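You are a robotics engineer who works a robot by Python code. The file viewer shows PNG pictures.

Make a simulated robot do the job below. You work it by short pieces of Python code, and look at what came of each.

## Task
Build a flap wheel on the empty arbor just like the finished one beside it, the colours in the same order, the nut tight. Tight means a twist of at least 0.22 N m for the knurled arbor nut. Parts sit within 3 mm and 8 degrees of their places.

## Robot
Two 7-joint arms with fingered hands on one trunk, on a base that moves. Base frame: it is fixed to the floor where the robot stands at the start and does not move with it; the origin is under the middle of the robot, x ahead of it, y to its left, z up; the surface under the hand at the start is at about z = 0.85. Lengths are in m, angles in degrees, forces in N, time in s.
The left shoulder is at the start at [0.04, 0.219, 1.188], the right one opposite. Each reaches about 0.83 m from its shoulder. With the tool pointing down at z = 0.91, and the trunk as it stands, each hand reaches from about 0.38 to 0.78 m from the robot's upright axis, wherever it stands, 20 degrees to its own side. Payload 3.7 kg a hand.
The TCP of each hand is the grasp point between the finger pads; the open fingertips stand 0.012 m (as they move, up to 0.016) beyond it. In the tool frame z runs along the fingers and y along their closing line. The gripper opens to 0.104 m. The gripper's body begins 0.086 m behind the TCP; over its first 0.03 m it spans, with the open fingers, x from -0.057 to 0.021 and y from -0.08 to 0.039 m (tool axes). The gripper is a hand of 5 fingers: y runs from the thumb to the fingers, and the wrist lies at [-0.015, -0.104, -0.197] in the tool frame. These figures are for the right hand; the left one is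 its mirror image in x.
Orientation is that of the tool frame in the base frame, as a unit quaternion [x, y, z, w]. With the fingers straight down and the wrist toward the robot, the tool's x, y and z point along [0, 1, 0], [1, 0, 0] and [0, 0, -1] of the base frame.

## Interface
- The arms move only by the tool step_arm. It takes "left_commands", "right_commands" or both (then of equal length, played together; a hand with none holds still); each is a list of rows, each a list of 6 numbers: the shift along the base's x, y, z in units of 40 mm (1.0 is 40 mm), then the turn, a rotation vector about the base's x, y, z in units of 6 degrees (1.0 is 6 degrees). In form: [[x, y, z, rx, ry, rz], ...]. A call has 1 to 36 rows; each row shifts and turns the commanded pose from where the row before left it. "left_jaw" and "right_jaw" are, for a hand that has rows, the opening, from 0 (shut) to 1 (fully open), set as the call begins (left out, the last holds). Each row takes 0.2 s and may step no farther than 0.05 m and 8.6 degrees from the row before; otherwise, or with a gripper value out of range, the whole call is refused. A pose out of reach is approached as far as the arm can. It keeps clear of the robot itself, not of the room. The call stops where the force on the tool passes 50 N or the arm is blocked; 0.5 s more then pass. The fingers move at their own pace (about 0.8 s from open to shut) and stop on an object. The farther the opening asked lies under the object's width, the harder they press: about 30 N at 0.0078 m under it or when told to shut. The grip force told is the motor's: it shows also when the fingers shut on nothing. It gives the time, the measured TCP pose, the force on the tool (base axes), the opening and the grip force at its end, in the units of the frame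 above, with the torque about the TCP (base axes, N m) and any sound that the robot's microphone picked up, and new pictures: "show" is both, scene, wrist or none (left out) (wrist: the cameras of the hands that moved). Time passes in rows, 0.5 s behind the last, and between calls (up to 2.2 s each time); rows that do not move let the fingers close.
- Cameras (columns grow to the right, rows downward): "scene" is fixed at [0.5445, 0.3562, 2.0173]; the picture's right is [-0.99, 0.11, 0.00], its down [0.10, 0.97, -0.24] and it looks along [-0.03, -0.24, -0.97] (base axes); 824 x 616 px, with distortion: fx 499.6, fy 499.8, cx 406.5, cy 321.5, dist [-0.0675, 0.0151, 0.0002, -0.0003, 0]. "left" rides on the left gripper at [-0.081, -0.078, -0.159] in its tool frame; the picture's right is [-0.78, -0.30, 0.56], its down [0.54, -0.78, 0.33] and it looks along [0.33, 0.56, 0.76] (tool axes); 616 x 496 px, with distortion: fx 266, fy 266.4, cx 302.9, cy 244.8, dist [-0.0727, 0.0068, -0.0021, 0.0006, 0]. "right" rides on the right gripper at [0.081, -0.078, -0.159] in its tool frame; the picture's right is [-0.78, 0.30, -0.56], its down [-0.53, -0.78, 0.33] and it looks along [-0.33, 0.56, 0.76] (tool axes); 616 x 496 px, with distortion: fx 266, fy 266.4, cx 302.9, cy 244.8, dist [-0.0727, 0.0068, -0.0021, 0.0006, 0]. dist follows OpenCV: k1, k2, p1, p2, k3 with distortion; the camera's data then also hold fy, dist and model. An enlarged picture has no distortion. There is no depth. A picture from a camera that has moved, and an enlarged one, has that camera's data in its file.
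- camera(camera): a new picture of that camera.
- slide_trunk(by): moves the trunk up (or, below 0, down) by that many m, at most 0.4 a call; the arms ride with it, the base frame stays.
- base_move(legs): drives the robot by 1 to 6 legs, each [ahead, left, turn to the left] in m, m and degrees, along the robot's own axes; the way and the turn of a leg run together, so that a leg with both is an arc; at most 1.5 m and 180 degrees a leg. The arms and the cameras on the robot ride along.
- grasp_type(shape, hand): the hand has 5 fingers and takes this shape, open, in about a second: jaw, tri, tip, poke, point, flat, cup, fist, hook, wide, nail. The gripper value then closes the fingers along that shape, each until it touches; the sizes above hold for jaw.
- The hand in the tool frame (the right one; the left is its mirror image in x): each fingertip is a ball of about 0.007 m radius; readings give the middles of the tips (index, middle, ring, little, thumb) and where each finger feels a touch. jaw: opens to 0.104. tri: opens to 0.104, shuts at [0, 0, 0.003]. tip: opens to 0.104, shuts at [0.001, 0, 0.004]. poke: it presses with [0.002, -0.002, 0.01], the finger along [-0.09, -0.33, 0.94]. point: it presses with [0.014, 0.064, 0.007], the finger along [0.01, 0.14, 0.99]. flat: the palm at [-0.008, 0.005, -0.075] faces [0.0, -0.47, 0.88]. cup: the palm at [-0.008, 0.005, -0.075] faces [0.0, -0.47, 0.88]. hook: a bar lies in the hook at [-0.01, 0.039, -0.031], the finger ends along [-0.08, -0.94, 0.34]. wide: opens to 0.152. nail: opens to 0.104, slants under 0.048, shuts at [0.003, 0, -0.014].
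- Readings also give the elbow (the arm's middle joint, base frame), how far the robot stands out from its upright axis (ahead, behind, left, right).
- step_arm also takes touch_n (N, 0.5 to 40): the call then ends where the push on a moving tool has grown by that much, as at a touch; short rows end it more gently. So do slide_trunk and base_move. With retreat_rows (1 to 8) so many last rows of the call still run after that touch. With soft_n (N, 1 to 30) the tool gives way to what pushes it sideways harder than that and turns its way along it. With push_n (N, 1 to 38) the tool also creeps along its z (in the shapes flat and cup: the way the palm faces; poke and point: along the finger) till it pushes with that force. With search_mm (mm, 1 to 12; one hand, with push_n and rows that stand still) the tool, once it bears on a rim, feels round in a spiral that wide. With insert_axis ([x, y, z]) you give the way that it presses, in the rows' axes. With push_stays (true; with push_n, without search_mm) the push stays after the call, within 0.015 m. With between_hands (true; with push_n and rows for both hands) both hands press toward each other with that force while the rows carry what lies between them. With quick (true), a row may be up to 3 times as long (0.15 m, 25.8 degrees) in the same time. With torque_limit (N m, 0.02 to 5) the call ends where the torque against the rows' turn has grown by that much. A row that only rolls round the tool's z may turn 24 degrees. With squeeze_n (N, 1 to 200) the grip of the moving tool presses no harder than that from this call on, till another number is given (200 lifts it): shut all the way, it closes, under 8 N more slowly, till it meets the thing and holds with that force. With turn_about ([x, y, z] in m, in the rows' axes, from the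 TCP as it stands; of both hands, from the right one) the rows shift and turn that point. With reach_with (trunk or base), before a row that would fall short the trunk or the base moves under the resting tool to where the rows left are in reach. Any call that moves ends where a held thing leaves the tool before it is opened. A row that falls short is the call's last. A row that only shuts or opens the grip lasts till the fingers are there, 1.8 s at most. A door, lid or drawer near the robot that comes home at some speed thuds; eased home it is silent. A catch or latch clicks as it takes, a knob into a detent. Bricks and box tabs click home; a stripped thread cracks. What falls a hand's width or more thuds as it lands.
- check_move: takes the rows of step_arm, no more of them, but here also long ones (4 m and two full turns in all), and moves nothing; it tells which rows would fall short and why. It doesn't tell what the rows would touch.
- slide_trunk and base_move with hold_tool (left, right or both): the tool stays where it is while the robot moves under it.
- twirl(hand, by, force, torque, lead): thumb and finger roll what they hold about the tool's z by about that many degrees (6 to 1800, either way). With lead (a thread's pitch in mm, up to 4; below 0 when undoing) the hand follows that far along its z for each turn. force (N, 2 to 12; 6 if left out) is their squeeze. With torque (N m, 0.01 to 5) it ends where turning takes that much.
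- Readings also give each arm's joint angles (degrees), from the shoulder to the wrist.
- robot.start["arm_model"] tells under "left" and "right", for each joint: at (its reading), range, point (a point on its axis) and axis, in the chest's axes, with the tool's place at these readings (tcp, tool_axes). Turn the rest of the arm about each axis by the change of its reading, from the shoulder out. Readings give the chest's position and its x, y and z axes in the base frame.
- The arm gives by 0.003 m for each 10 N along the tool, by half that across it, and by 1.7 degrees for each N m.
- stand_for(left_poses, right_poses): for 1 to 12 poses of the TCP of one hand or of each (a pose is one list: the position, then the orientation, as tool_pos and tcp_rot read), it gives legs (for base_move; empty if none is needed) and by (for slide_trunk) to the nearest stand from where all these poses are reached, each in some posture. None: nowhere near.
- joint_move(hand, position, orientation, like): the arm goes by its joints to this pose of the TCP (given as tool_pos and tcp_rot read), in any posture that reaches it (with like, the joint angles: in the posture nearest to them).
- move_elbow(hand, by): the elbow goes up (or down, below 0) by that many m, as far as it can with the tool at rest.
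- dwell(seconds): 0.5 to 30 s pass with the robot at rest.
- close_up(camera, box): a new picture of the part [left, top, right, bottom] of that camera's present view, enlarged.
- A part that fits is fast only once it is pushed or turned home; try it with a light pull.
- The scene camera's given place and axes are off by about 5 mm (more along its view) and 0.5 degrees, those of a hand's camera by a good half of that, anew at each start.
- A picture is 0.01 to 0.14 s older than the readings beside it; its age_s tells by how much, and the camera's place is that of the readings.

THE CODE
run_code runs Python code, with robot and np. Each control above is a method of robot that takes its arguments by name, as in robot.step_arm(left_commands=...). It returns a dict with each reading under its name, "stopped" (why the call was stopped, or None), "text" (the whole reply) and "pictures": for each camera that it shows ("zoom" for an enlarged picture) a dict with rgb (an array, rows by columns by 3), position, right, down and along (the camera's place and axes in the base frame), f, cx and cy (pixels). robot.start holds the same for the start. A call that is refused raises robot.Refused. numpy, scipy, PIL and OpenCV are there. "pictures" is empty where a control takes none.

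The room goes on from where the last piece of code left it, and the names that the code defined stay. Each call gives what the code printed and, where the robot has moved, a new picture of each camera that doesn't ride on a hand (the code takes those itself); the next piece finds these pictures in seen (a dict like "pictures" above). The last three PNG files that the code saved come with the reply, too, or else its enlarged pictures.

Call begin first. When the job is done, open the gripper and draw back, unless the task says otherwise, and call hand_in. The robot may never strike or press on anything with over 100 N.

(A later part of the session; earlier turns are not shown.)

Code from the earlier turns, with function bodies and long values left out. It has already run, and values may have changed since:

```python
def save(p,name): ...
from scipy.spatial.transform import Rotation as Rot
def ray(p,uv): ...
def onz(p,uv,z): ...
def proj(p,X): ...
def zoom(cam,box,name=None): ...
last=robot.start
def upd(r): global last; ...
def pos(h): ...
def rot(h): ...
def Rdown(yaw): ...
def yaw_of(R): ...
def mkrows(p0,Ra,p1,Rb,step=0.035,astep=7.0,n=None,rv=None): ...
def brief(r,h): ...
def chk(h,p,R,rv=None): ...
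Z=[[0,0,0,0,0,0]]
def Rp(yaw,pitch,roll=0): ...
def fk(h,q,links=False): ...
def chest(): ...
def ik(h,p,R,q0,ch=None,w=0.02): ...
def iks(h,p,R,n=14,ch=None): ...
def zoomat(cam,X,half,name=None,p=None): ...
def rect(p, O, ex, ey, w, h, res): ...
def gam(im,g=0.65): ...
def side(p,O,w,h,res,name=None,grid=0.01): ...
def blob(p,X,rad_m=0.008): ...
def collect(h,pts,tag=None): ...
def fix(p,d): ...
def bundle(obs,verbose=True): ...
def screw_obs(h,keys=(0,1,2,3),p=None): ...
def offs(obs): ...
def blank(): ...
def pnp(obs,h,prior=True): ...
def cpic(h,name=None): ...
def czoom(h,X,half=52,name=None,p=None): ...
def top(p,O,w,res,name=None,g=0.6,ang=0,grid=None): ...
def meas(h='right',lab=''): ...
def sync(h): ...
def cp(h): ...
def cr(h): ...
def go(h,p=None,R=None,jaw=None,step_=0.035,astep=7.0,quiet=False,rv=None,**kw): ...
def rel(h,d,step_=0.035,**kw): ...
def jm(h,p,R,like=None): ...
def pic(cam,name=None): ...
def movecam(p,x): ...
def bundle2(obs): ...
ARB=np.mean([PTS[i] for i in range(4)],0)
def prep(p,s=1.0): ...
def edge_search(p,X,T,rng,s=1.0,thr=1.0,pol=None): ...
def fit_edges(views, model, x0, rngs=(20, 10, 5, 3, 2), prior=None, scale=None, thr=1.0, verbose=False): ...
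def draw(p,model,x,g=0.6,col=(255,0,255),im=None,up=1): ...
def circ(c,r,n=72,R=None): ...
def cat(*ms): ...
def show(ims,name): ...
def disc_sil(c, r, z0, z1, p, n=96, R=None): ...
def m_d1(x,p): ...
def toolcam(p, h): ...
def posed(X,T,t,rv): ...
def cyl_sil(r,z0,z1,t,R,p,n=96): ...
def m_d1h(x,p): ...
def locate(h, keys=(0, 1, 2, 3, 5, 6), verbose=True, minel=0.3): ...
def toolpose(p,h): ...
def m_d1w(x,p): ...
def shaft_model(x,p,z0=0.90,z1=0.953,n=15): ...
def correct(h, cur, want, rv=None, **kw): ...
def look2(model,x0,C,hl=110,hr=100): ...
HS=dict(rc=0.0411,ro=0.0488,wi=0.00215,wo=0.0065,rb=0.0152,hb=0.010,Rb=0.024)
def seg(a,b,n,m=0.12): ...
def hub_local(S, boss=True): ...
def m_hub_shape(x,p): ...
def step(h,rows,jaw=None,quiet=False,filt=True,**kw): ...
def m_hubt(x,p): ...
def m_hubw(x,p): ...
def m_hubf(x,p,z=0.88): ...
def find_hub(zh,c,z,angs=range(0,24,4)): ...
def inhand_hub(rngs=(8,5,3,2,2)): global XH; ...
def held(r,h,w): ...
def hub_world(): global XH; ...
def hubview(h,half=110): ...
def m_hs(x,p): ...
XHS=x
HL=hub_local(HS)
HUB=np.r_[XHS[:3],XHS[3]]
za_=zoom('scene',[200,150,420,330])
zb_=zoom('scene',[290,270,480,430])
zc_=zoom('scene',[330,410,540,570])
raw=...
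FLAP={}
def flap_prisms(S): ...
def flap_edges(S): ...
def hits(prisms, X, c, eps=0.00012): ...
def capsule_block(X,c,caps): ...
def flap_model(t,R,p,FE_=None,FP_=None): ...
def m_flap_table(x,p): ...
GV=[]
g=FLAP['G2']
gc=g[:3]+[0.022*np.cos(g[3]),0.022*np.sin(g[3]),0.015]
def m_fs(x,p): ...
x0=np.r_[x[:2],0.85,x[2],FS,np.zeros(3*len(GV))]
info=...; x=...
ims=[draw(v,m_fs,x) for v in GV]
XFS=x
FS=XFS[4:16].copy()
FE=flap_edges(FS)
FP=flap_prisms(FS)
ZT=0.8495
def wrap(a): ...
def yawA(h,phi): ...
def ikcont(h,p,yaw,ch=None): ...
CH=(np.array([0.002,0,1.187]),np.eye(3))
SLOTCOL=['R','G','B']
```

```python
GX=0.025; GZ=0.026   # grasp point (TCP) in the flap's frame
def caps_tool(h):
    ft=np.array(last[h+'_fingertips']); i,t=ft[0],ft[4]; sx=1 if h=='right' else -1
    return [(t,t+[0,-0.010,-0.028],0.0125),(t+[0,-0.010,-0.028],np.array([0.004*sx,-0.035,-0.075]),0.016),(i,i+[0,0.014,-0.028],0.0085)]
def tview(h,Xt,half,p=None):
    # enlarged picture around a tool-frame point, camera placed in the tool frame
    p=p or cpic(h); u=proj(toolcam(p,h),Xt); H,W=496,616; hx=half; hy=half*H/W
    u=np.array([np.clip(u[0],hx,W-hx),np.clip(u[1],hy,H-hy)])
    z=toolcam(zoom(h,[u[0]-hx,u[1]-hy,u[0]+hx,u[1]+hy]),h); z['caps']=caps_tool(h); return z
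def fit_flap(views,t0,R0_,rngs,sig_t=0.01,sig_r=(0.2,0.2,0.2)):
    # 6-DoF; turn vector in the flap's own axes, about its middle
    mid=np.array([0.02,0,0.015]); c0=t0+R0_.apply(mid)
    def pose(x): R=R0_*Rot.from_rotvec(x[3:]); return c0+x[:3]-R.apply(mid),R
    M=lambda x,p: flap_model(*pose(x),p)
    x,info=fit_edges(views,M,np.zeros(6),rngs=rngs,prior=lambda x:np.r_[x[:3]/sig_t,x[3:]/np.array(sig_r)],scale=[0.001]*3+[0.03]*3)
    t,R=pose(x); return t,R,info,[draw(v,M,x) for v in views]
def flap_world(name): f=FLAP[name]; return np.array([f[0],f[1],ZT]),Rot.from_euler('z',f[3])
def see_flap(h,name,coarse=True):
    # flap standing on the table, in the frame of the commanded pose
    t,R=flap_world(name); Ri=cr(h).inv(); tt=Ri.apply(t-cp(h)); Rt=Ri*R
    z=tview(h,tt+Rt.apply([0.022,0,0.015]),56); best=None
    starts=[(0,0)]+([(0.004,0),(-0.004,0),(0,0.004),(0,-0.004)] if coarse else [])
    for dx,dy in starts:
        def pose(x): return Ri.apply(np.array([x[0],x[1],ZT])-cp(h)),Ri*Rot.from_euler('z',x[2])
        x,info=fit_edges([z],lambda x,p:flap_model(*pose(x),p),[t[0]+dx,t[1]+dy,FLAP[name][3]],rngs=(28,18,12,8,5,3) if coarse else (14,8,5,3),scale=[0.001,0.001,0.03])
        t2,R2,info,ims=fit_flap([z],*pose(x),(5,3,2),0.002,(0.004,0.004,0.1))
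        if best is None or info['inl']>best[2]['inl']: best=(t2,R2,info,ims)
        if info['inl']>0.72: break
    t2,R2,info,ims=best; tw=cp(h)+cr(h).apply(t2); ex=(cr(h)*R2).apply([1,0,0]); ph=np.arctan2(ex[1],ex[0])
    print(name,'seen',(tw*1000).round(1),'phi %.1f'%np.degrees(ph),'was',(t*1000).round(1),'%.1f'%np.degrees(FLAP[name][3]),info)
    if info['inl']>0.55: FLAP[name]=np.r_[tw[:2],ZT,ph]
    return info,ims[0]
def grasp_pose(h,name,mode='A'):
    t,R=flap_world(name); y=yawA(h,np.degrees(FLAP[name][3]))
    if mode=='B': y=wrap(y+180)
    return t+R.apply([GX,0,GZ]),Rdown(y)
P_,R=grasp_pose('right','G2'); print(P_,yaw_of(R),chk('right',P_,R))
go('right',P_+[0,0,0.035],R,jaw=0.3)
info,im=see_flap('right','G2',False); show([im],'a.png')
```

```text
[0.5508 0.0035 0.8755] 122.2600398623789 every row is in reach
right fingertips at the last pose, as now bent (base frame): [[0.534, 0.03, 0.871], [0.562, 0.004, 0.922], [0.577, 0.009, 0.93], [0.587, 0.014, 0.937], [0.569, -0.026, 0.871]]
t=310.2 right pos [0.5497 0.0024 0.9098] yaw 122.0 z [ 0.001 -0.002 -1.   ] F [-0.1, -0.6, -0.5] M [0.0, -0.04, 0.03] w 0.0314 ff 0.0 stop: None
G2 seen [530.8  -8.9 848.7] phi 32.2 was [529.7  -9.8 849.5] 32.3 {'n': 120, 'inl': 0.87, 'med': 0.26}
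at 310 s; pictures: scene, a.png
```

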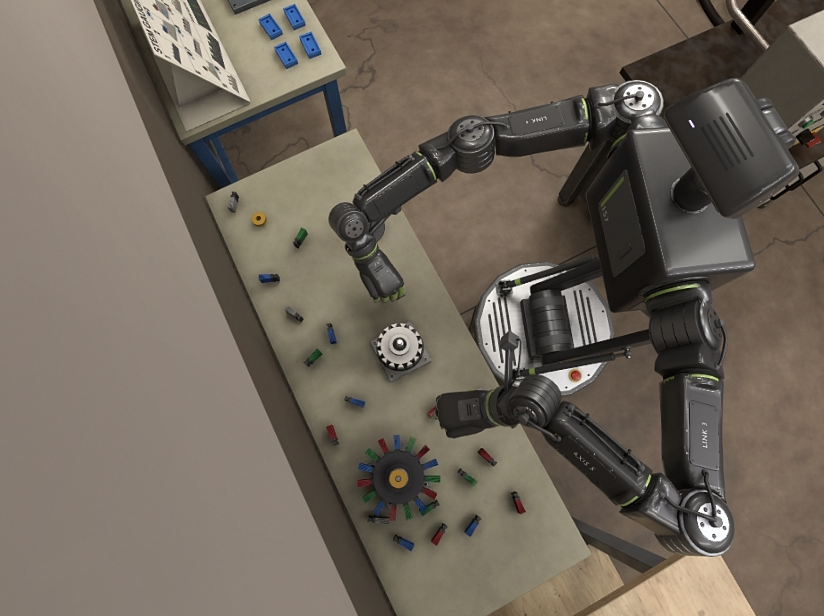

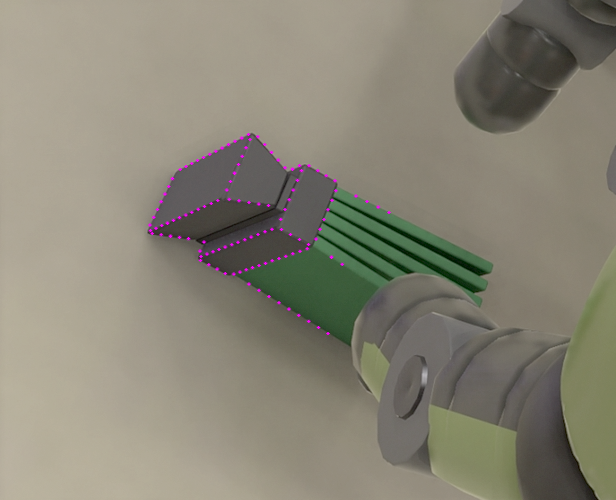

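```python
P_,R=grasp_pose('right','G2')
r=go('right',P_,R,step_=0.008,jaw=0.22,filt=False)
info,im0=see_flap('right','G2',False)
r=step('right',Z*8,jaw=0.0,squeeze_n=12); print(r['right_fingertips'],r.get('right_touch'))
def nominal_inhand(h,name):
    t,R=flap_world(name); Ri=cr(h).inv(); return Ri.apply(t-cp(h)),Ri*R
INH={}
INH['right']=nominal_inhand('right','G2'); RN={'right':Rdown(90).inv(),'left':Rdown(-90).inv()}
def inhand(h,rngs=(16,10,6,4,3,2)):
    t,R=INH[h]; z=tview(h,t+R.apply([0.018,0,0.015]),52)
    t,R,info,ims=fit_flap([z],t,R,rngs,0.004,(0.1,0.1,0.1))
    print('in hand: tcp at',(R.inv().apply(-t)*1000).round(2),'turn',np.degrees((RN[h].inv()*R).as_rotvec()).round(1),info)
    if info['inl']>0.5: INH[h]=(t,R)
    return info,ims[0]
info,im1=inhand('right')
r=rel('right',[0,0,0.03],step_=0.008)
info,im2=inhand('right'); show([im0,im1],'a.png'); show([im2],'b.png'); print(r['right_fingertips'],r.get('right_touch'))
```

```text
t=311.7 right pos [0.5515 0.0044 0.8731] yaw 121.9 z [-0.002 -0.001 -1.   ] F [-0.3, -0.1, 0.3] M [0.01, -0.04, 0.02] w 0.0239 ff 0.0 stop: None
G2 seen [530.3  -9.1 849.6] phi 32.3 was [530.8  -8.9 849.5] 32.2 {'n': 124, 'inl': 0.84, 'med': 0.3}
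t=314.2 right pos [0.5515 0.0043 0.873 ] yaw 121.9 z [-0.001 -0.002 -1.   ] F [0.3, 0.3, -0.2] M [0.0, 0.03, -0.01] w 0.0103 ff 12.1 stop: None
[[0.0011, 0.0098, 0.0029], [-0.0082, -0.0031, -0.0574], [-0.0251, -0.005, -0.0659], [-0.0369, -0.0056, -0.0711], [0.0006, -0.011, 0.0023]] [[0.0013, 0.004, 0.0029], None, None, None, [-0.0009, -0.0063, 0.0022]]
in hand: tcp at [25.63 -0.59 25.09] turn [-2.4 -0.5  2.2] {'n': 102, 'inl': 0.8, 'med': 0.37}
t=315.3 right pos [0.5541 0.0059 0.9055] yaw 121.9 z [-0.002 -0.001 -1.   ] F [-0.5, 0.1, -0.5] M [-0.01, -0.02, 0.0] w 0.0103 ff 11.9 stop: None
in hand: tcp at [25.96 -0.12 24.32] turn [-1.9 -0.5  1.5] {'n': 102, 'inl': 0.8, 'med': 0.31}
[[0.0011, 0.0098, 0.0029], [-0.0082, -0.0031, -0.0574], [-0.0251, -0.005, -0.0659], [-0.0369, -0.0056, -0.0711], [0.0006, -0.011, 0.0023]] [[0.0015, 0.0053, 0.0033], None, None, None, [0.0, -0.0064, 0.0022]]
at 315 s; pictures: scene, a.png, b.png
```

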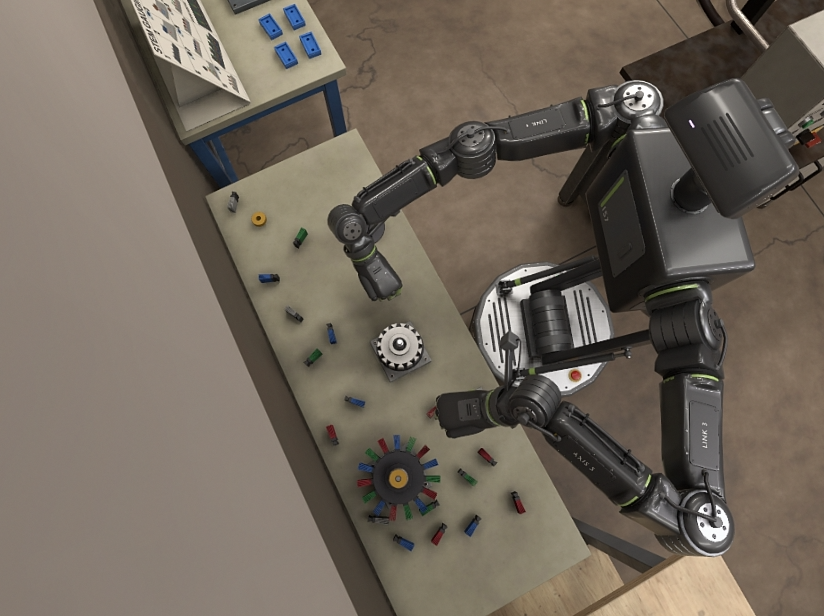

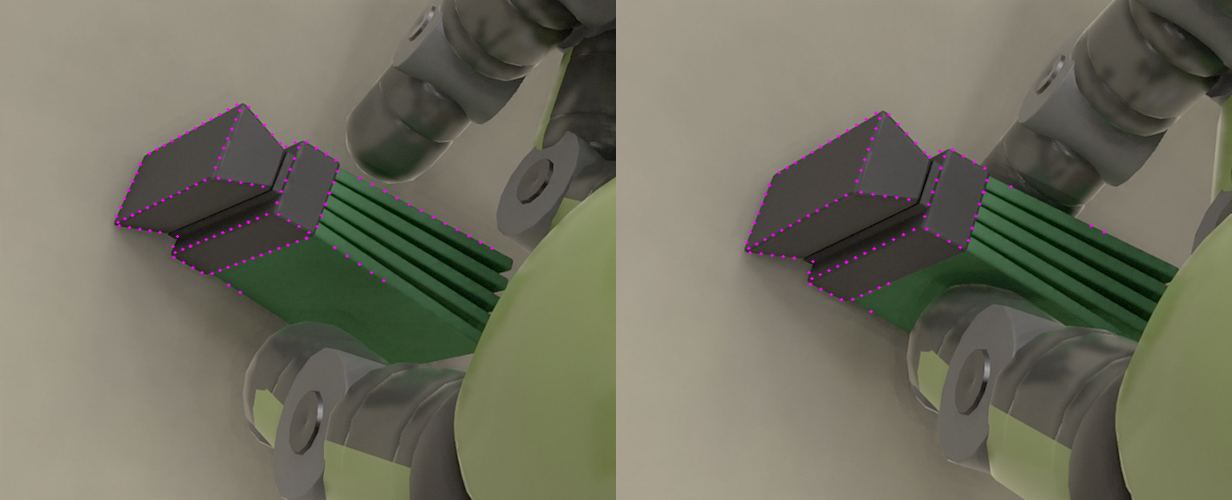

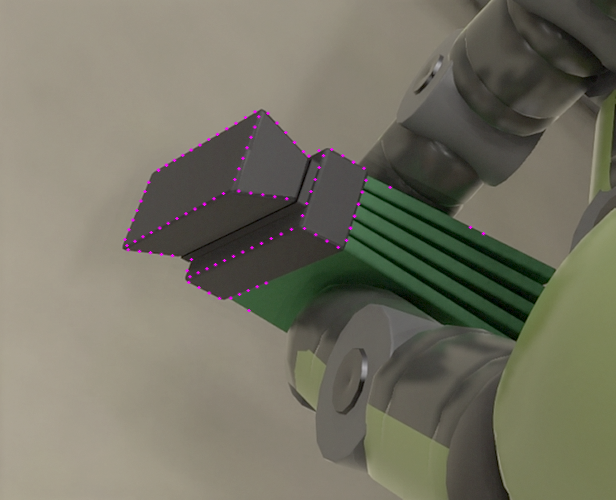

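```python
def leaf_edges(L):
    y0,y1,th,hl=L; ms=[]
    for j in range(-2,3):
        for s in (-1,1):
            if abs(j)==2 and s==np.sign(j): continue
            ms.append(seg([0.0155,j*y0+s*th/2,0.015+hl/2],[0.0449,j*y1+s*th/2,0.015+hl/2],10,0.15))
    return cat(*ms)
def m_leaf(x,p):
    i=[k for k,v in enumerate(GV) if v is p][0]; X,T=leaf_edges(x)
    return posed(X,T,XFS[:3]+XFS[16+3*i:19+3*i],[0,0,XFS[3]])
LS,info=fit_edges(GV,m_leaf,[0.00198,0.00293,0.0018,0.0288],rngs=(2,2,2),prior=lambda x:np.array([(x[3]-0.0288)/0.00005])); print(LS*1000,info)
LE=leaf_edges(LS); FE1=FE; FE2=(np.vstack([FE[0],LE[0]]),np.vstack([FE[1],LE[1]]),np.r_[FE[2],[4]*len(LE[0])])
def caps_tool(h):
    ft=np.array(last[h+'_fingertips']); i,t=ft[0],ft[4]; sx=1 if h=='right' else -1
    return [(t+[0,-0.001,0],t+[0,-0.010,-0.028],0.0092),(t+[0,-0.012,-0.030],np.array([0.004*sx,-0.035,-0.075]),0.015),(i,i+[0,0.014,-0.028],0.0055)]
def fit_flap(views,t0,R0_,rngs,sig_t=0.01,sig_r=(0.2,0.2,0.2),fine=True):
    mid=np.array([0.02,0,0.015]); c0=t0+R0_.apply(mid)
    def pose(x): R=R0_*Rot.from_rotvec(x[3:]); return c0+x[:3]-R.apply(mid),R
    pr=lambda x:np.r_[x[:3]/sig_t,x[3:]/np.array(sig_r)]
    for v in views: v.pop('_vk',None)
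    M=lambda x,p: flap_model(*pose(x),p,FE1)
    x,info=fit_edges(views,M,np.zeros(6),rngs=rngs,prior=pr,scale=[0.001]*3+[0.03]*3)
    if fine:
        for v in views: v.pop('_vk',None)
        M=lambda x,p: flap_model(*pose(x),p,FE2)
        x,info=fit_edges(views,M,x,rngs=(2,2),prior=pr,scale=[0.001]*3+[0.03]*3)
    t,R=pose(x); ims=[draw(v,M,x) for v in views]
    for v in views: v.pop('_vk',None)
    return t,R,info,ims
info,im=inhand('right',(6,4,3,2))
HT_Z=HUB[2]; R0X=0.0423
def hub_world_pose(): return HUB[:3].copy(),Rot.from_euler('z',HUB[3])
def slot_tool_target(h,k,dz):
    th,Rh=hub_world_pose(); Rk=Rh*Rot.from_euler('z',24*k,degrees=True); tf=th+Rk.apply([R0X,0,dz])
    t,R=INH[h]; Rt=Rk*R.inv(); return tf-Rt.apply(t),Rt
FILLED={}
def hub_in_tool(h,p=None,rngs=(12,8,5,3,2)):
    th,Rh=hub_world_pose(); Ri=cr(h).inv(); t0=Ri.apply(th-cp(h)); R0_=Ri*Rh
    z=tview(h,t0,105,p); X,T=HL; Xt=R0_.apply(X)+t0; c=z['position']
    up=R0_.apply([0,0,1])
    vis=~capsule_block(Xt,c,z['caps']+[(t0+up*0.012,t0+up*0.03,0.0095)])
    cl=R0_.inv().apply(c-t0); a=np.arange(24)*2*np.pi/24
    vis&=~hits([(np.c_[np.cos(a),np.sin(a)]*0.0245,-0.001,0.012)],X,cl)|(X[:,2]>0.005)
    if INH.get(h) is not None:
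        tf,Rf=INH[h]; vis&=~hits(FP,Rf.inv().apply(Xt-tf),Rf.inv().apply(c-tf),-0.0012)
    def pose(x): return t0+x[:3],R0_*Rot.from_rotvec(x[3:])
    def M(x,p): t,R=pose(x); return R.apply(X)+t,R.apply(T),vis
    x,info=fit_edges([z],M,np.zeros(6),rngs=rngs,prior=lambda x:np.r_[x[:3]/0.003,x[3:5]/0.004,x[5]/0.2],scale=[0.001]*3+[0.02]*3)
    t,R=pose(x); return t,R,info,draw(z,M,x)
def relpose(h,k,pre=(12,8,5,3,2)):
    p=cpic(h); i1,im1=inhand(h,(10,6,4,3,2)); t,R,i2,im2=hub_in_tool(h,p,pre)
    Rk=R*Rot.from_euler('z',24*k,degrees=True); tf,Rf=INH[h]
    e=Rk.inv().apply(tf-t)-[R0X,0,0]; Re=Rk.inv()*Rf
    ex=(cr(h)*R).apply([1,0,0]); ha=np.arctan2(ex[1],ex[0])
    if i2['inl']>0.5: HUB[3]=ha
    print('  root bottom in slot frame',(e*1000).round(2),'turn',np.degrees(Re.as_rotvec()).round(2),'hub angle %.1f'%np.degrees(ha),i2)
    show([im1,im2],'a.png')
    return dict(e=e,Re=Re,t=t,Rk=Rk,ok=i1['inl']>0.5 and i2['inl']>0.5)
def align(h,m,dz,turn=True,**kw):
    # move so that the root's bottom is at (0,0,dz) of the slot frame, square to it
    Rw=cr(h)*m['Rk']; tf,Rf=INH[h]; piv=np.array([0.004,0,0])
    cur=cp(h)+cr(h).apply(tf+Rf.apply(piv)); e=m['e']+m['Re'].apply(piv)-piv
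    want=cur+Rw.apply([-e[0],-e[1],dz-e[2]])
    rv=-Rw.apply(m['Re'].as_rotvec()) if turn else None
    return correct(h,cur,want,rv,filt=False,quiet=True,**kw)
r=rel('right',[0,0,0.10],quiet=True)
P_,R=slot_tool_target('right',13,0.012); print(P_,yaw_of(R))
r=go('right',P_+[0,0,0.035],R); r=go('right',P_,R,step_=0.01)
m=relpose('right',13,(20,12,8,5,3,2))
```

```text
[ 2.0224  2.9349  1.7117 28.731 ] {'n': 320, 'inl': 1.0, 'med': 0.09}
in hand: tcp at [25.92 -0.26 24.41] turn [-2.1 -0.5  1.8] {'n': 162, 'inl': 0.89, 'med': 0.24}
[0.5872 0.098  0.9721] 43.87295954534083
t=319.9 right pos [0.5862 0.0986 1.0075] yaw 43.7 z [ 0.029  0.031 -0.999] F [-0.4, 0.0, 0.9] M [-0.01, 0.02, -0.03] w 0.0102 ff 12.0 stop: None
t=321.9 right pos [0.5876 0.0979 0.9719] yaw 43.8 z [ 0.019  0.033 -0.999] F [-0.2, -0.4, -0.3] M [-0.03, 0.01, 0.02] w 0.0102 ff 11.9 stop: None
in hand: tcp at [25.87 -0.2  24.44] turn [-1.9 -0.4  1.7] {'n': 162, 'inl': 0.84, 'med': 0.29}
  root bottom in slot frame [-0.95  0.57 12.3 ] turn [ 0.2   0.17 -0.19] hub angle 3.7 {'n': 284, 'inl': 0.99, 'med': 0.26}
at 322 s; pictures: scene, a.png
```

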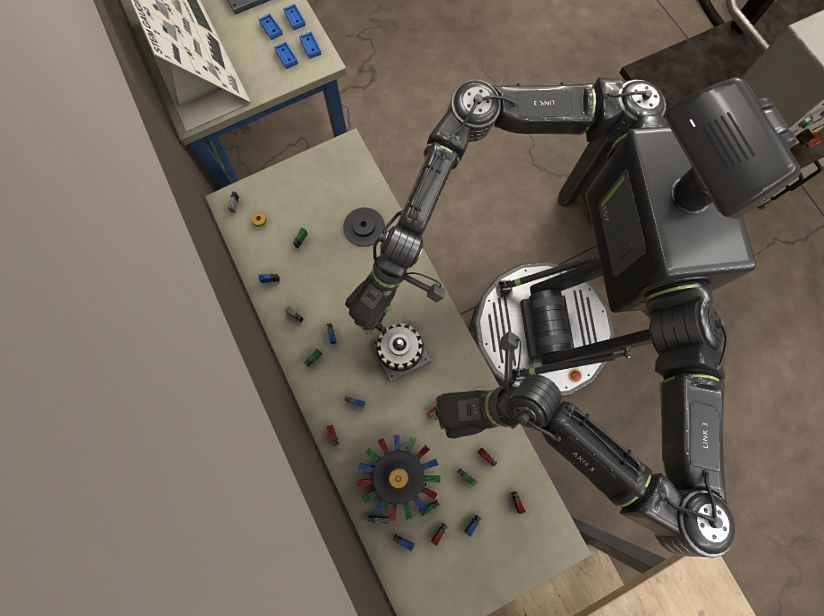

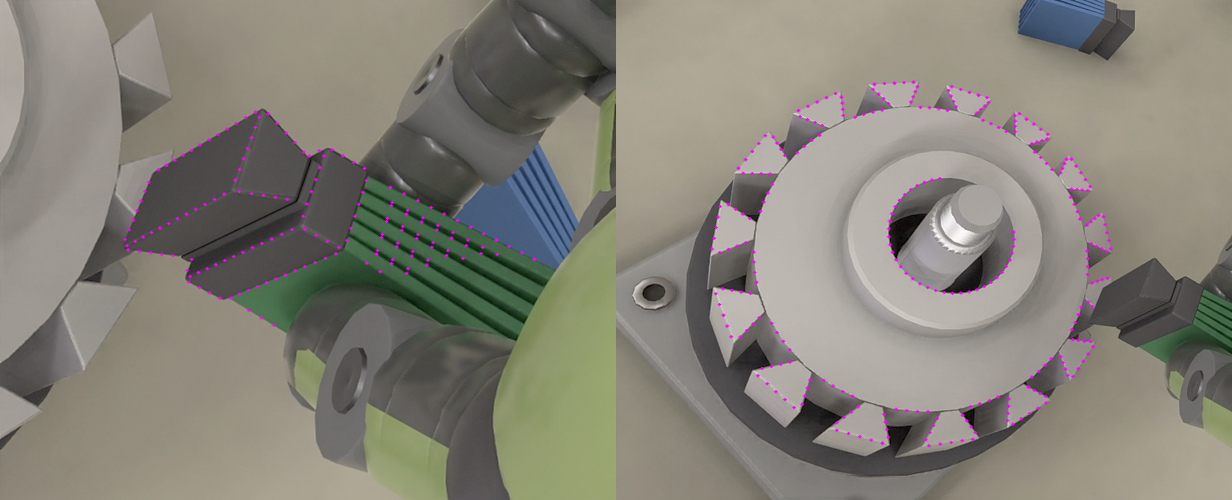

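```python
for it in range(4):
    align('right',m,0.0025,turn=np.linalg.norm(m['Re'].as_rotvec())>0.015,step_=0.004)
    m=relpose('right',13)
    if np.linalg.norm(m['e'][:2])<0.0003: break
```

```text
in hand: tcp at [25.88 -0.19 24.42] turn [-1.9 -0.4  1.6] {'n': 162, 'inl': 0.82, 'med': 0.28}
  root bottom in slot frame [0.01 0.26 1.66] turn [ 0.21  0.15 -0.19] hub angle 3.7 {'n': 279, 'inl': 0.98, 'med': 0.23}
at 323 s; pictures: scene, a.png
```

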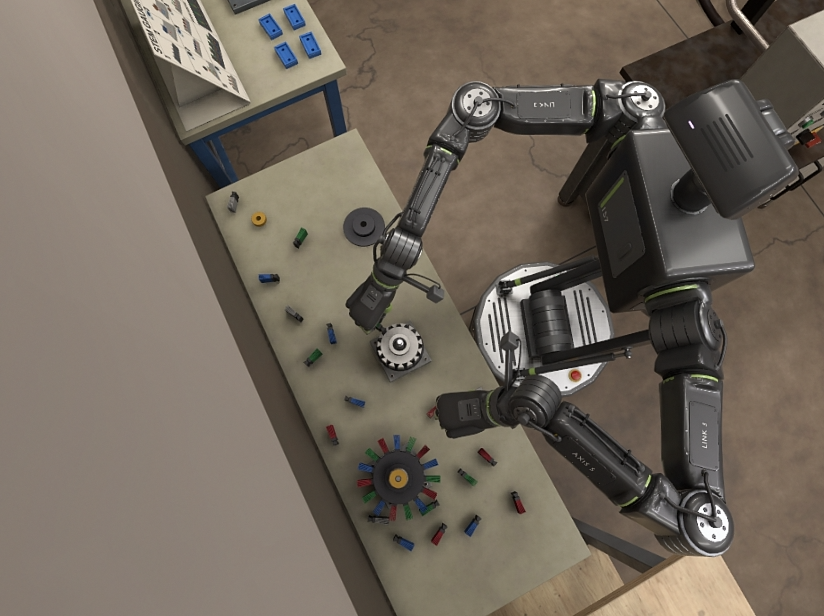

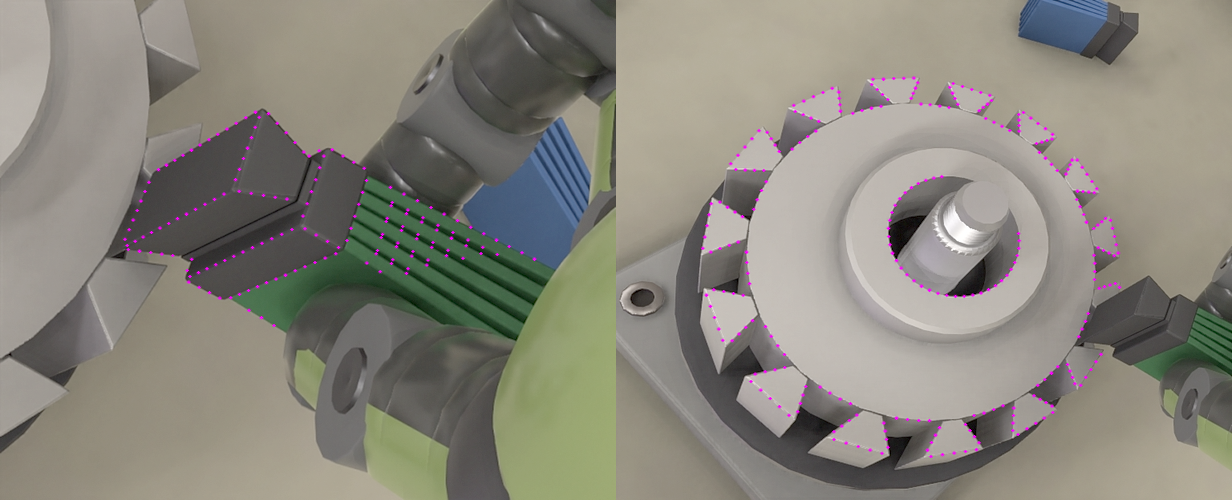

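```python
r=align('right',m,-0.004,turn=False,step_=0.001,touch_n=2.0); brief(r,'right')
m=relpose('right',13)
```

```text
t=324.5 right pos [0.5888 0.0968 0.9552] yaw 43.8 z [ 0.019  0.033 -0.999] F [-0.1, 0.2, -1.1] M [0.01, -0.02, 0.02] w 0.0102 ff 11.1 stop: None
in hand: tcp at [25.84 -0.26 24.55] turn [-1.9 -0.1  1.6] {'n': 162, 'inl': 0.79, 'med': 0.27}
  root bottom in slot frame [ 0.98  0.18 -3.92] turn [ 0.21  0.49 -0.25] hub angle 3.7 {'n': 278, 'inl': 0.99, 'med': 0.24}
at 325 s; pictures: scene, a.png
```

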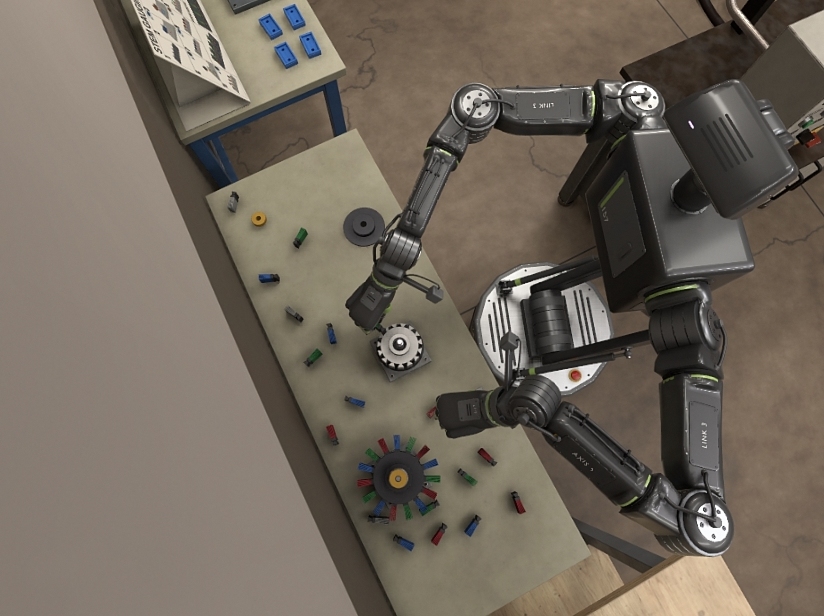

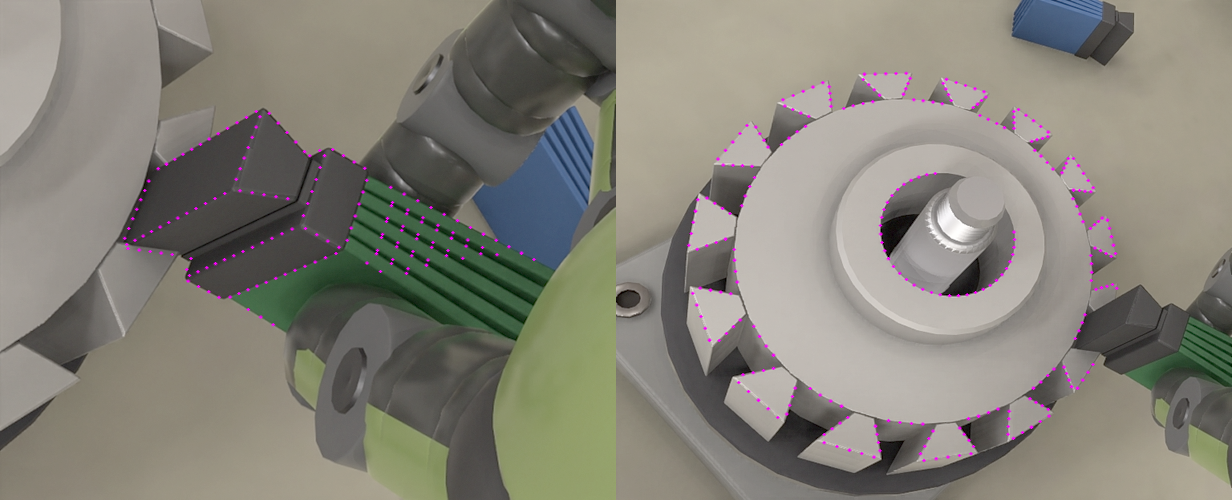

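```python
r=align('right',m,-0.020,turn=False,step_=0.002,touch_n=3.0); brief(r,'right')
z0=tview('right',np.array([0.012,0,0.01]),70)
r=step('right',Z*5,jaw=0.17); print(r['right_fingertips']); print([l for l in r['text'].split('\n') if 'ound' in l])
z1=tview('right',np.array([0.012,0,0.01]),70); show([gam(z0['rgb']),gam(z1['rgb'])],'a.png')
```

```text
t=326.8 right pos [0.5875 0.0967 0.9411] yaw 43.7 z [ 0.019  0.033 -0.999] F [0.5, 1.6, 0.8] M [0.02, -0.01, -0.03] w 0.0094 ff 12.3 stop: None
t=328.6 right pos [0.5875 0.0963 0.941 ] yaw 43.8 z [ 0.019  0.033 -0.999] F [-0.8, 0.2, -0.2] M [0.01, -0.02, 0.0] w 0.0178 ff 0.1 stop: None
[[0.001, 0.0138, 0.0036], [-0.0079, -0.0027, -0.0594], [-0.0246, -0.0038, -0.0659], [-0.0369, -0.0056, -0.0711], [0.0, -0.0148, 0.0028]]
[]
at 329 s; pictures: scene, a.png
```

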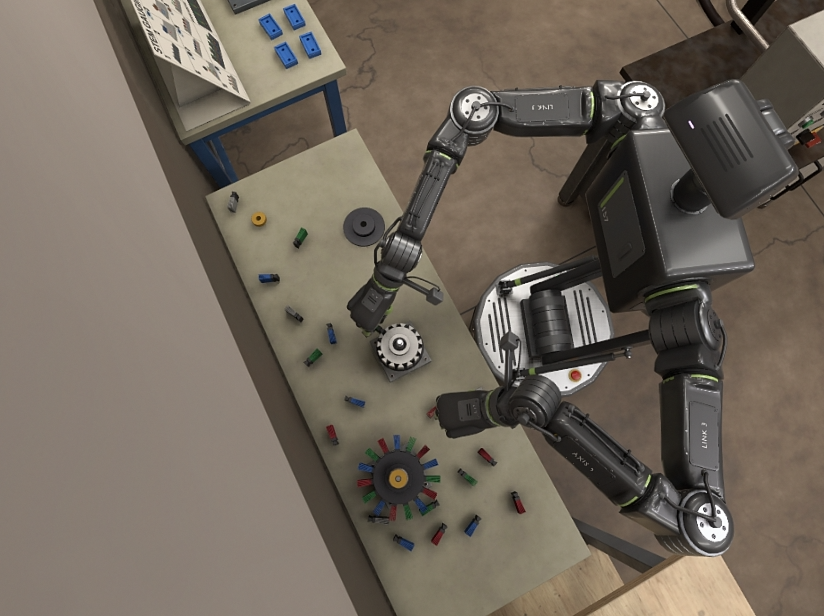

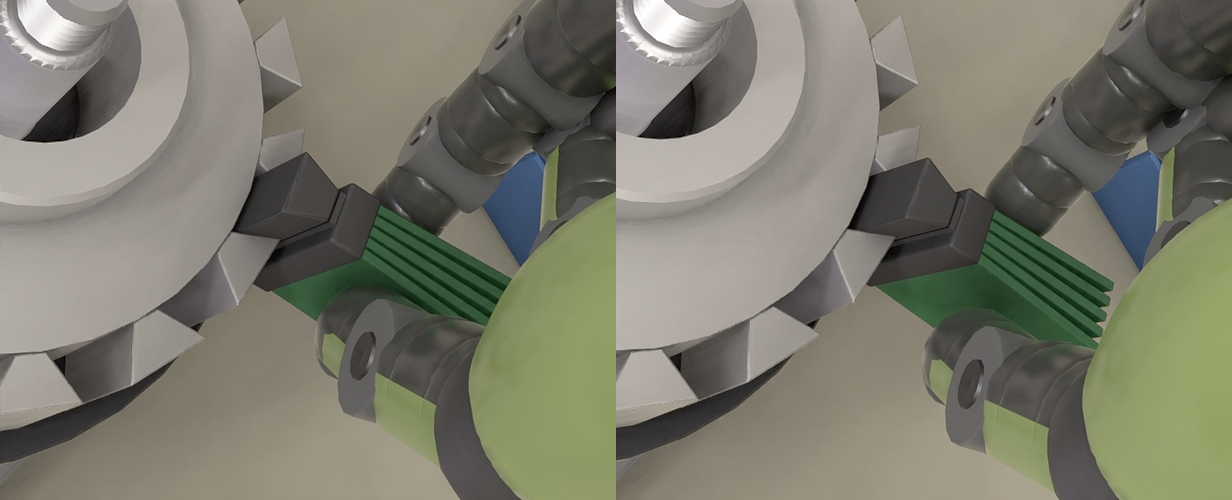

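```python
INH['right']=None
r=rel('right',[0,0,0.05],step_=0.008,touch_n=4)
r=upd(robot.grasp_type(shape='poke',hand='right')); print(r['right_fingertips'])
def slot_pt(k,rr,dz=0.0):
    a=HUB[3]+np.radians(24*k); return HUB[:3]+[rr*np.cos(a),rr*np.sin(a),dz]
def poke_off(h): return np.array([0.002 if h=='right' else -0.002,-0.002,0.010])
R=Rdown(45); P_=slot_pt(13,0.0465,0.018)-R.apply(poke_off('right'))
r=go('right',P_+[0,0,0.02],R); r=go('right',P_,R,step_=0.008)
p=cpic('right','b.png'); t,Rh,info,im=hub_in_tool('right',p); print(info)
tip=np.array(last['right_fingertips'][0]); Rk=Rh*Rot.from_euler('z',24*13,degrees=True); print('tip in slot frame',Rk.inv().apply(tip-t)*1000)
z1=tview('right',np.array([0.0,0,0.01]),70); show([im,gam(z1['rgb'])],'a.png')
```

```text
t=331.0 right pos [0.588  0.0987 0.99  ] yaw 43.8 z [ 0.019  0.033 -0.999] F [0.1, 0.2, -0.7] M [-0.01, 0.05, 0.02] w 0.0186 ff 0.2 stop: None
[[0.0012, 0.0036, 0.0039], [-0.0088, -0.0032, -0.044], [-0.0251, -0.0073, -0.0496], [-0.0387, -0.009, -0.0561], [0.0092, 0.0006, -0.0393]]
t=333.3 right pos [0.5761 0.1157 0.9805] yaw 45.1 z [-0.002  0.001 -1.   ] F [0.2, 0.5, -0.1] M [0.0, 0.0, -0.03] w 0.0001 ff 0.0 stop: None
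t=334.5 right pos [0.5735 0.1123 0.9626] yaw 45.1 z [-0.001  0.003 -1.   ] F [-0.3, 0.3, -0.2] M [0.02, -0.01, -0.01] w 0.0001 ff 0.0 stop: None
{'n': 291, 'inl': 0.98, 'med': 0.23}
tip in slot frame [45.8267  1.656  23.9702]
at 334 s; pictures: scene, b.png, a.png
```

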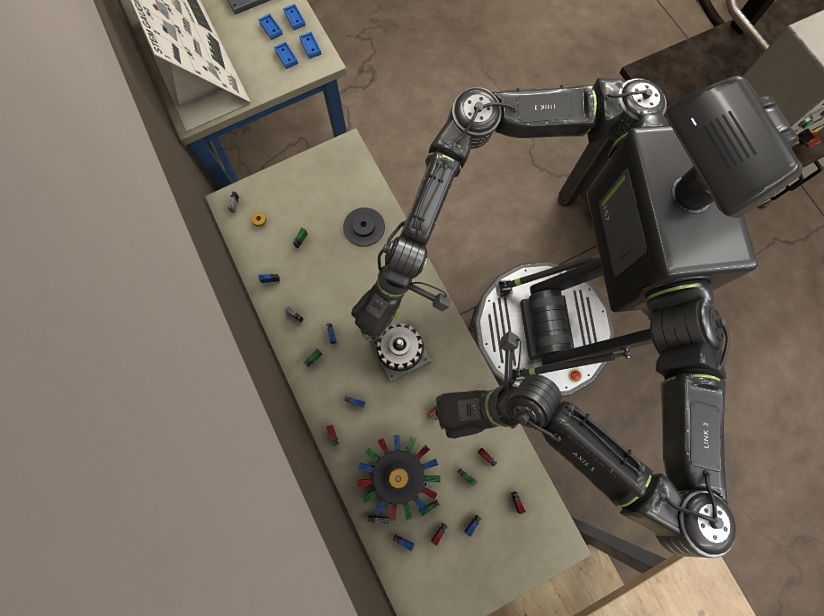

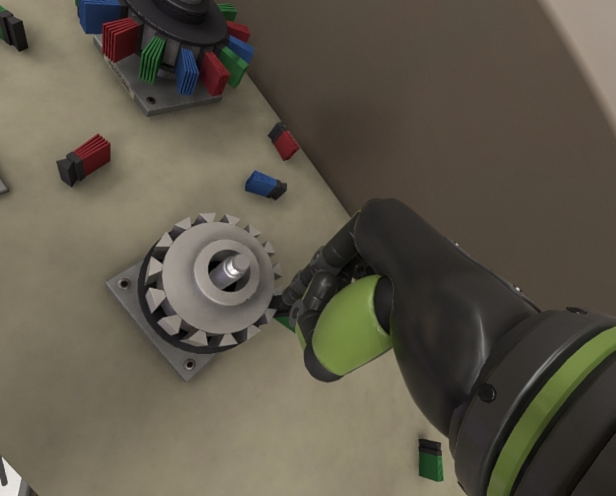

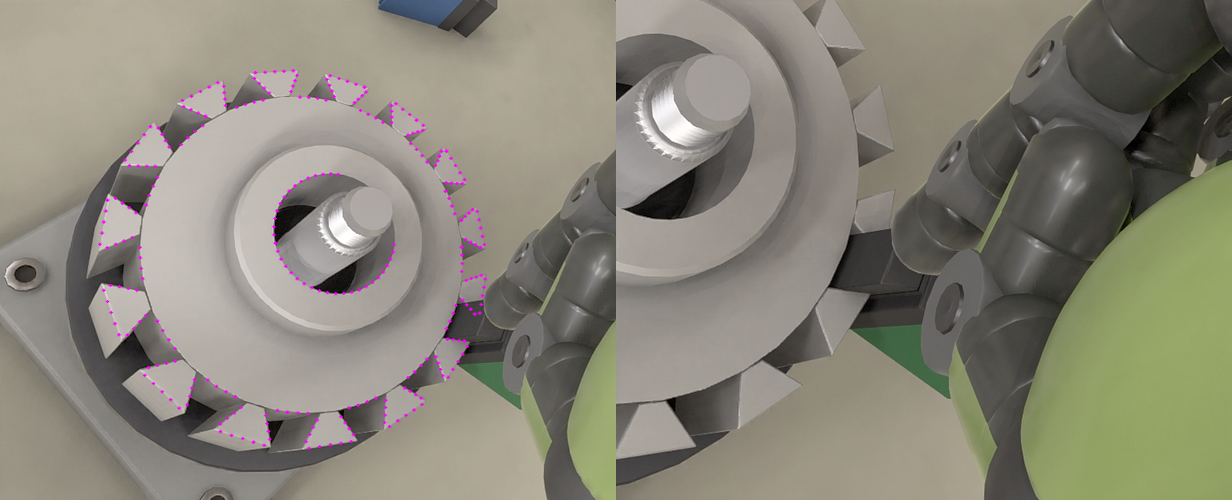

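```python
Rw=cr('right')*Rk
rel('right',Rw.apply([0.0005,-0.0013,0]),quiet=True,filt=False)
r=rel('right',[0,0,-0.021],step_=0.002,touch_n=4,filt=False)
t,Rh,info,im=hub_in_tool('right'); tip=np.array(last['right_fingertips'][0]); Rk=Rh*Rot.from_euler('z',24*13,degrees=True); print('tip in slot frame',Rk.inv().apply(tip-t)*1000,last.get('right_touch'))
r=rel('right',[0,0,0.045],step_=0.01,quiet=True)
r=rel('right',Rw.apply([0.03,0,0]),quiet=True)
def seat(h,k,dz0=-0.030,name='a.png'):
    p=cpic(h); t,Rh,info,im=hub_in_tool(h,p); Rk=Rh*Rot.from_euler('z',24*k,degrees=True)
    tf=t+Rk.apply([R0X,0,dz0]); z=tview(h,tf+Rk.apply([0.02,0,0.022]),56,p); z['zmin']=True
    tf,Rf,i2,ims=fit_flap([z],tf,Rk,(12,8,5,3,2),0.002,(0.05,0.05,0.1))
    e=Rk.inv().apply(tf+Rf.apply([0.004,0,0.03])-t)-[R0X+0.004,0,0]
    print('  seat: root top',(e*1000).round(2),'turn',np.degrees((Rk.inv()*Rf).as_rotvec()).round(1),i2,info)
    show([ims[0],im],name); return e
e=seat('right',13)
```

```text
t=337.9 right pos [0.5755 0.1115 0.9465] yaw 45.1 z [-0.003  0.003 -1.   ] F [-0.3, 0.0, 0.9] M [0.0, 0.03, 0.01] w 0.0001 ff 0.0 stop: stopped in row 11 (right hand): the force on the tool changed by as much as was asked; the commanded pose now lies on the row's line, as far along as the tool got
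tip in slot frame [47.453   2.2741  8.0264] [[0.0033, 0.0048, 0.0113], None, None, None, None]
  seat: root top [1.21 0.01 0.08] turn [ 0.8  5.2 -0.4] {'n': 239, 'inl': 0.76, 'med': 0.13} {'n': 293, 'inl': 0.99, 'med': 0.17}
at 340 s; pictures: scene, a.png
```

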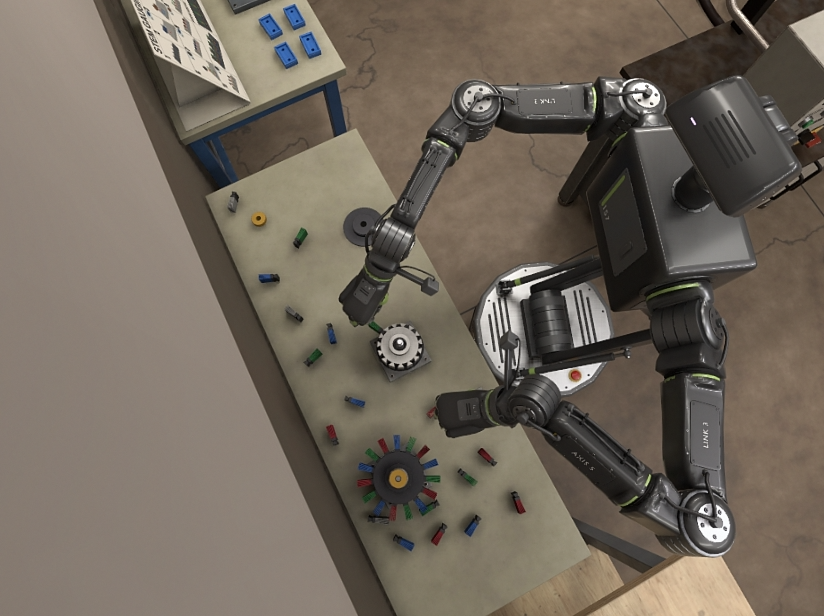

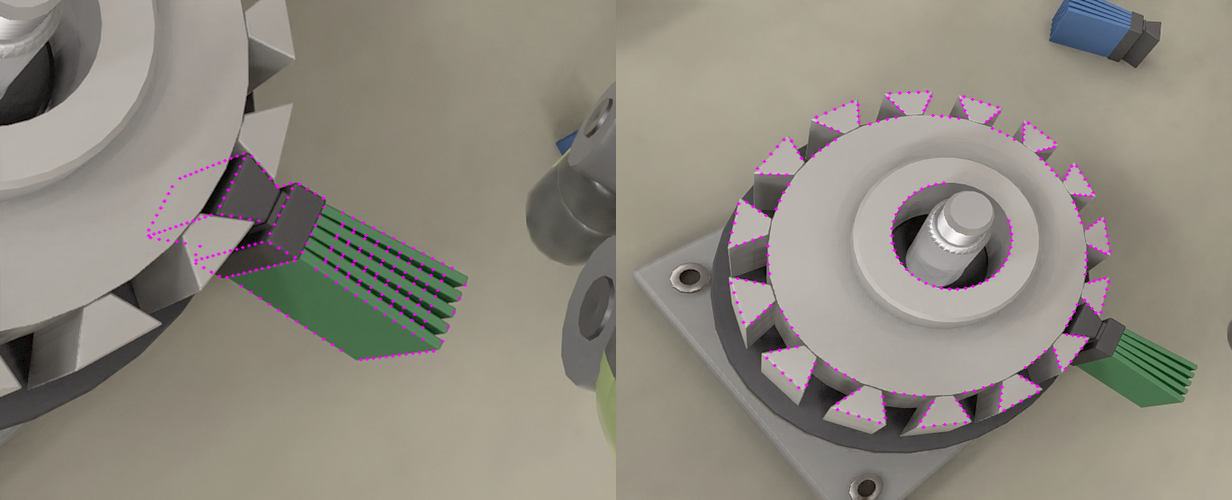

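```python
FILLED[13]='G2'; GZ=0.027; SAFE=1.02
def ok(r): assert not r['stopped'],r['stopped']; return r
def travel(h,P_,R,z=None,jaw=None):
    z=z or SAFE
    if cp(h)[2]<z-0.004: ok(go(h,[*cp(h)[:2],z],None,quiet=True,step_=0.025))
    y0,y1=yaw_of(cr(h)),yaw_of(R); dy=y1-y0
    tgt=np.array([P_[0],P_[1],max(z,P_[2])]); n=max(1,int(np.ceil(abs(dy)/90))); p0=cp(h)
    for i in range(1,n+1):
        Ri=R if i==n else Rdown(y0+dy*i/n); pi=p0+(tgt-p0)*i/n
        t=chk(h,pi,Ri); assert t.startswith('every'),t
        ok(go(h,pi,Ri,jaw=jaw,quiet=True))
def shape(h,s):
    if last[h+'_shape']!=s: upd(robot.grasp_type(shape=s,hand=h))
def hover(h,name,mode='A',dz=0.035):
    if last[h+'_shape']!='tip':
        if cp(h)[2]<SAFE-0.004: ok(go(h,[*cp(h)[:2],SAFE],None,quiet=True))
        shape(h,'tip')
    INH[h]=None; P_,R=grasp_pose(h,name,mode); travel(h,P_,R,jaw=0.3)
    t=chk(h,P_,R); assert t.startswith('every'),t
    ok(go(h,P_+[0,0,dz+0.03],R,quiet=True,step_=0.025)); ok(go(h,P_+[0,0,dz],R,quiet=True,step_=0.01,touch_n=4))
    info,im=see_flap(h,name); show([im],'b.png'); assert info['inl']>0.55
def grab(h,name,mode='A',lift=0.04):
    P_,R=grasp_pose(h,name,mode)
    ok(go(h,P_+[0,0,0.02],R,quiet=True,jaw=0.24,filt=False))
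    ok(go(h,P_,R,step_=0.005,quiet=True,filt=False,touch_n=3))
    info,im0=see_flap(h,name,False); assert info['inl']>0.5
    P2,R2=grasp_pose(h,name,mode); d=P2-cp(h)
    if abs(cr(h).inv().apply(d)[1])>0.0008 or np.linalg.norm(d[:2])>0.002: go(h,[P2[0],P2[1],cp(h)[2]],R2,quiet=True,filt=False)
    r=step(h,Z*8,jaw=0.0,squeeze_n=12,quiet=True); INH[h]=nominal_inhand(h,name)
    assert 0.006<r[h+'_width']<0.015,r[h+'_width']
    ok(rel(h,[0,0,lift],step_=0.008,quiet=True))
    info,im=inhand(h); show([im0,im],'b.png'); assert info['inl']>0.55
def pick(h,name): hover(h,name); grab(h,name)
def insert(h,k,depth=0.0175):
    P_,R=slot_tool_target(h,k,0.012); travel(h,P_,R)
    t=chk(h,P_-[0,0,0.03],R); assert t.startswith('every'),t
    ok(go(h,P_+[0,0,0.02],R,quiet=True,step_=0.02)); ok(go(h,P_,R,step_=0.008,quiet=True))
    m=relpose(h,k,(20,12,8,5,3,2)); assert m['ok']
    for att in range(5):
        for it in range(5):
            align(h,m,0.0025,turn=np.linalg.norm(m['Re'].as_rotvec())>0.017,step_=0.004)
            m=relpose(h,k); assert m['ok']
            if np.linalg.norm(m['e'][:2])<0.0005 and m['e'][2]<0.004: break
        r=align(h,m,-0.005,turn=False,step_=0.001,touch_n=2.0)
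        m=relpose(h,k); assert m['ok']
        if m['e'][2]<-0.0025: break
        print('  did not enter',r[h+'_force'])
        rel(h,[0,0,0.005],quiet=True,filt=False,step_=0.003); m=relpose(h,k); assert m['ok']
    else: raise RuntimeError('no entry')
    r=align(h,m,-depth,turn=False,step_=0.002,touch_n=3.0); brief(r,h)
    return r
def release(h,k):
    r=step(h,Z*5,jaw=0.16,quiet=True); INH[h]=None
    ok(rel(h,[0,0,0.02],step_=0.005,touch_n=4,quiet=True)); ok(rel(h,[0,0,0.035],step_=0.015,quiet=True))
def poke(h,k,top=0.014):
    shape(h,'poke'); R=Rdown(yaw_of(cr(h))); off=np.array([0.0012 if h=='right' else -0.0012,0.0045,0.011])
    P_=slot_pt(k,0.0475,top+0.008)-R.apply(off)
    ok(go(h,[P_[0],P_[1],cp(h)[2]],R,quiet=True)); ok(go(h,P_,R,step_=0.008,quiet=True))
    t,Rh,info,im=hub_in_tool(h); assert info['inl']>0.5
    Rk=Rh*Rot.from_euler('z',24*k,degrees=True); e=Rk.inv().apply(off-t)-[0.047,0,0]; Rw=cr(h)*Rk
    rel(h,Rw.apply([-e[0],-e[1],0]),quiet=True,filt=False)
    r=rel(h,[0,0,-e[2]-0.004],step_=0.002,touch_n=4,filt=False,quiet=True)
    t,Rh,info,im=hub_in_tool(h); Rk=Rh*Rot.from_euler('z',24*k,degrees=True); print('  tip',(Rk.inv().apply(np.array(last[h+'_fingertips'][0])-t)*1000).round(1),bool(r['stopped']))
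    ok(rel(h,[0,0,0.045],step_=0.012,quiet=True)); go(h,cp(h)+Rw.apply([0.03,0,0]),quiet=True)
    return seat(h,k)
travel('right',[0.50,-0.22,1.05],Rdown(0))
sync('left'); pick('left','R1')
```

```text
R1 seen [455.8 273.2 847.4] phi 39.3 was [457.2 275.5 849.5] 38.7 {'n': 221, 'inl': 0.9, 'med': 0.17}
R1 seen [454.9 274.  846.1] phi 39.7 was [455.8 273.2 849.5] 39.3 {'n': 208, 'inl': 0.86, 'med': 0.17}
Traceback (most recent call last):
  File "code62", line 68, in <module>
    sync('left'); pick('left','R1')
                  ~~~~^^^^^^^^^^^^^
  File "code62", line 34, in pick
    def pick(h,name): hover(h,name); grab(h,name)
                                     ~~~~^^^^^^^^
  File "code62", line 31, in grab
    assert 0.006<r[h+'_width']<0.015,r[h+'_width']
           ^^^^^^^^^^^^^^^^^^^^^^^^^
AssertionError: 0.0042
at 353 s; pictures: scene, b.png
```

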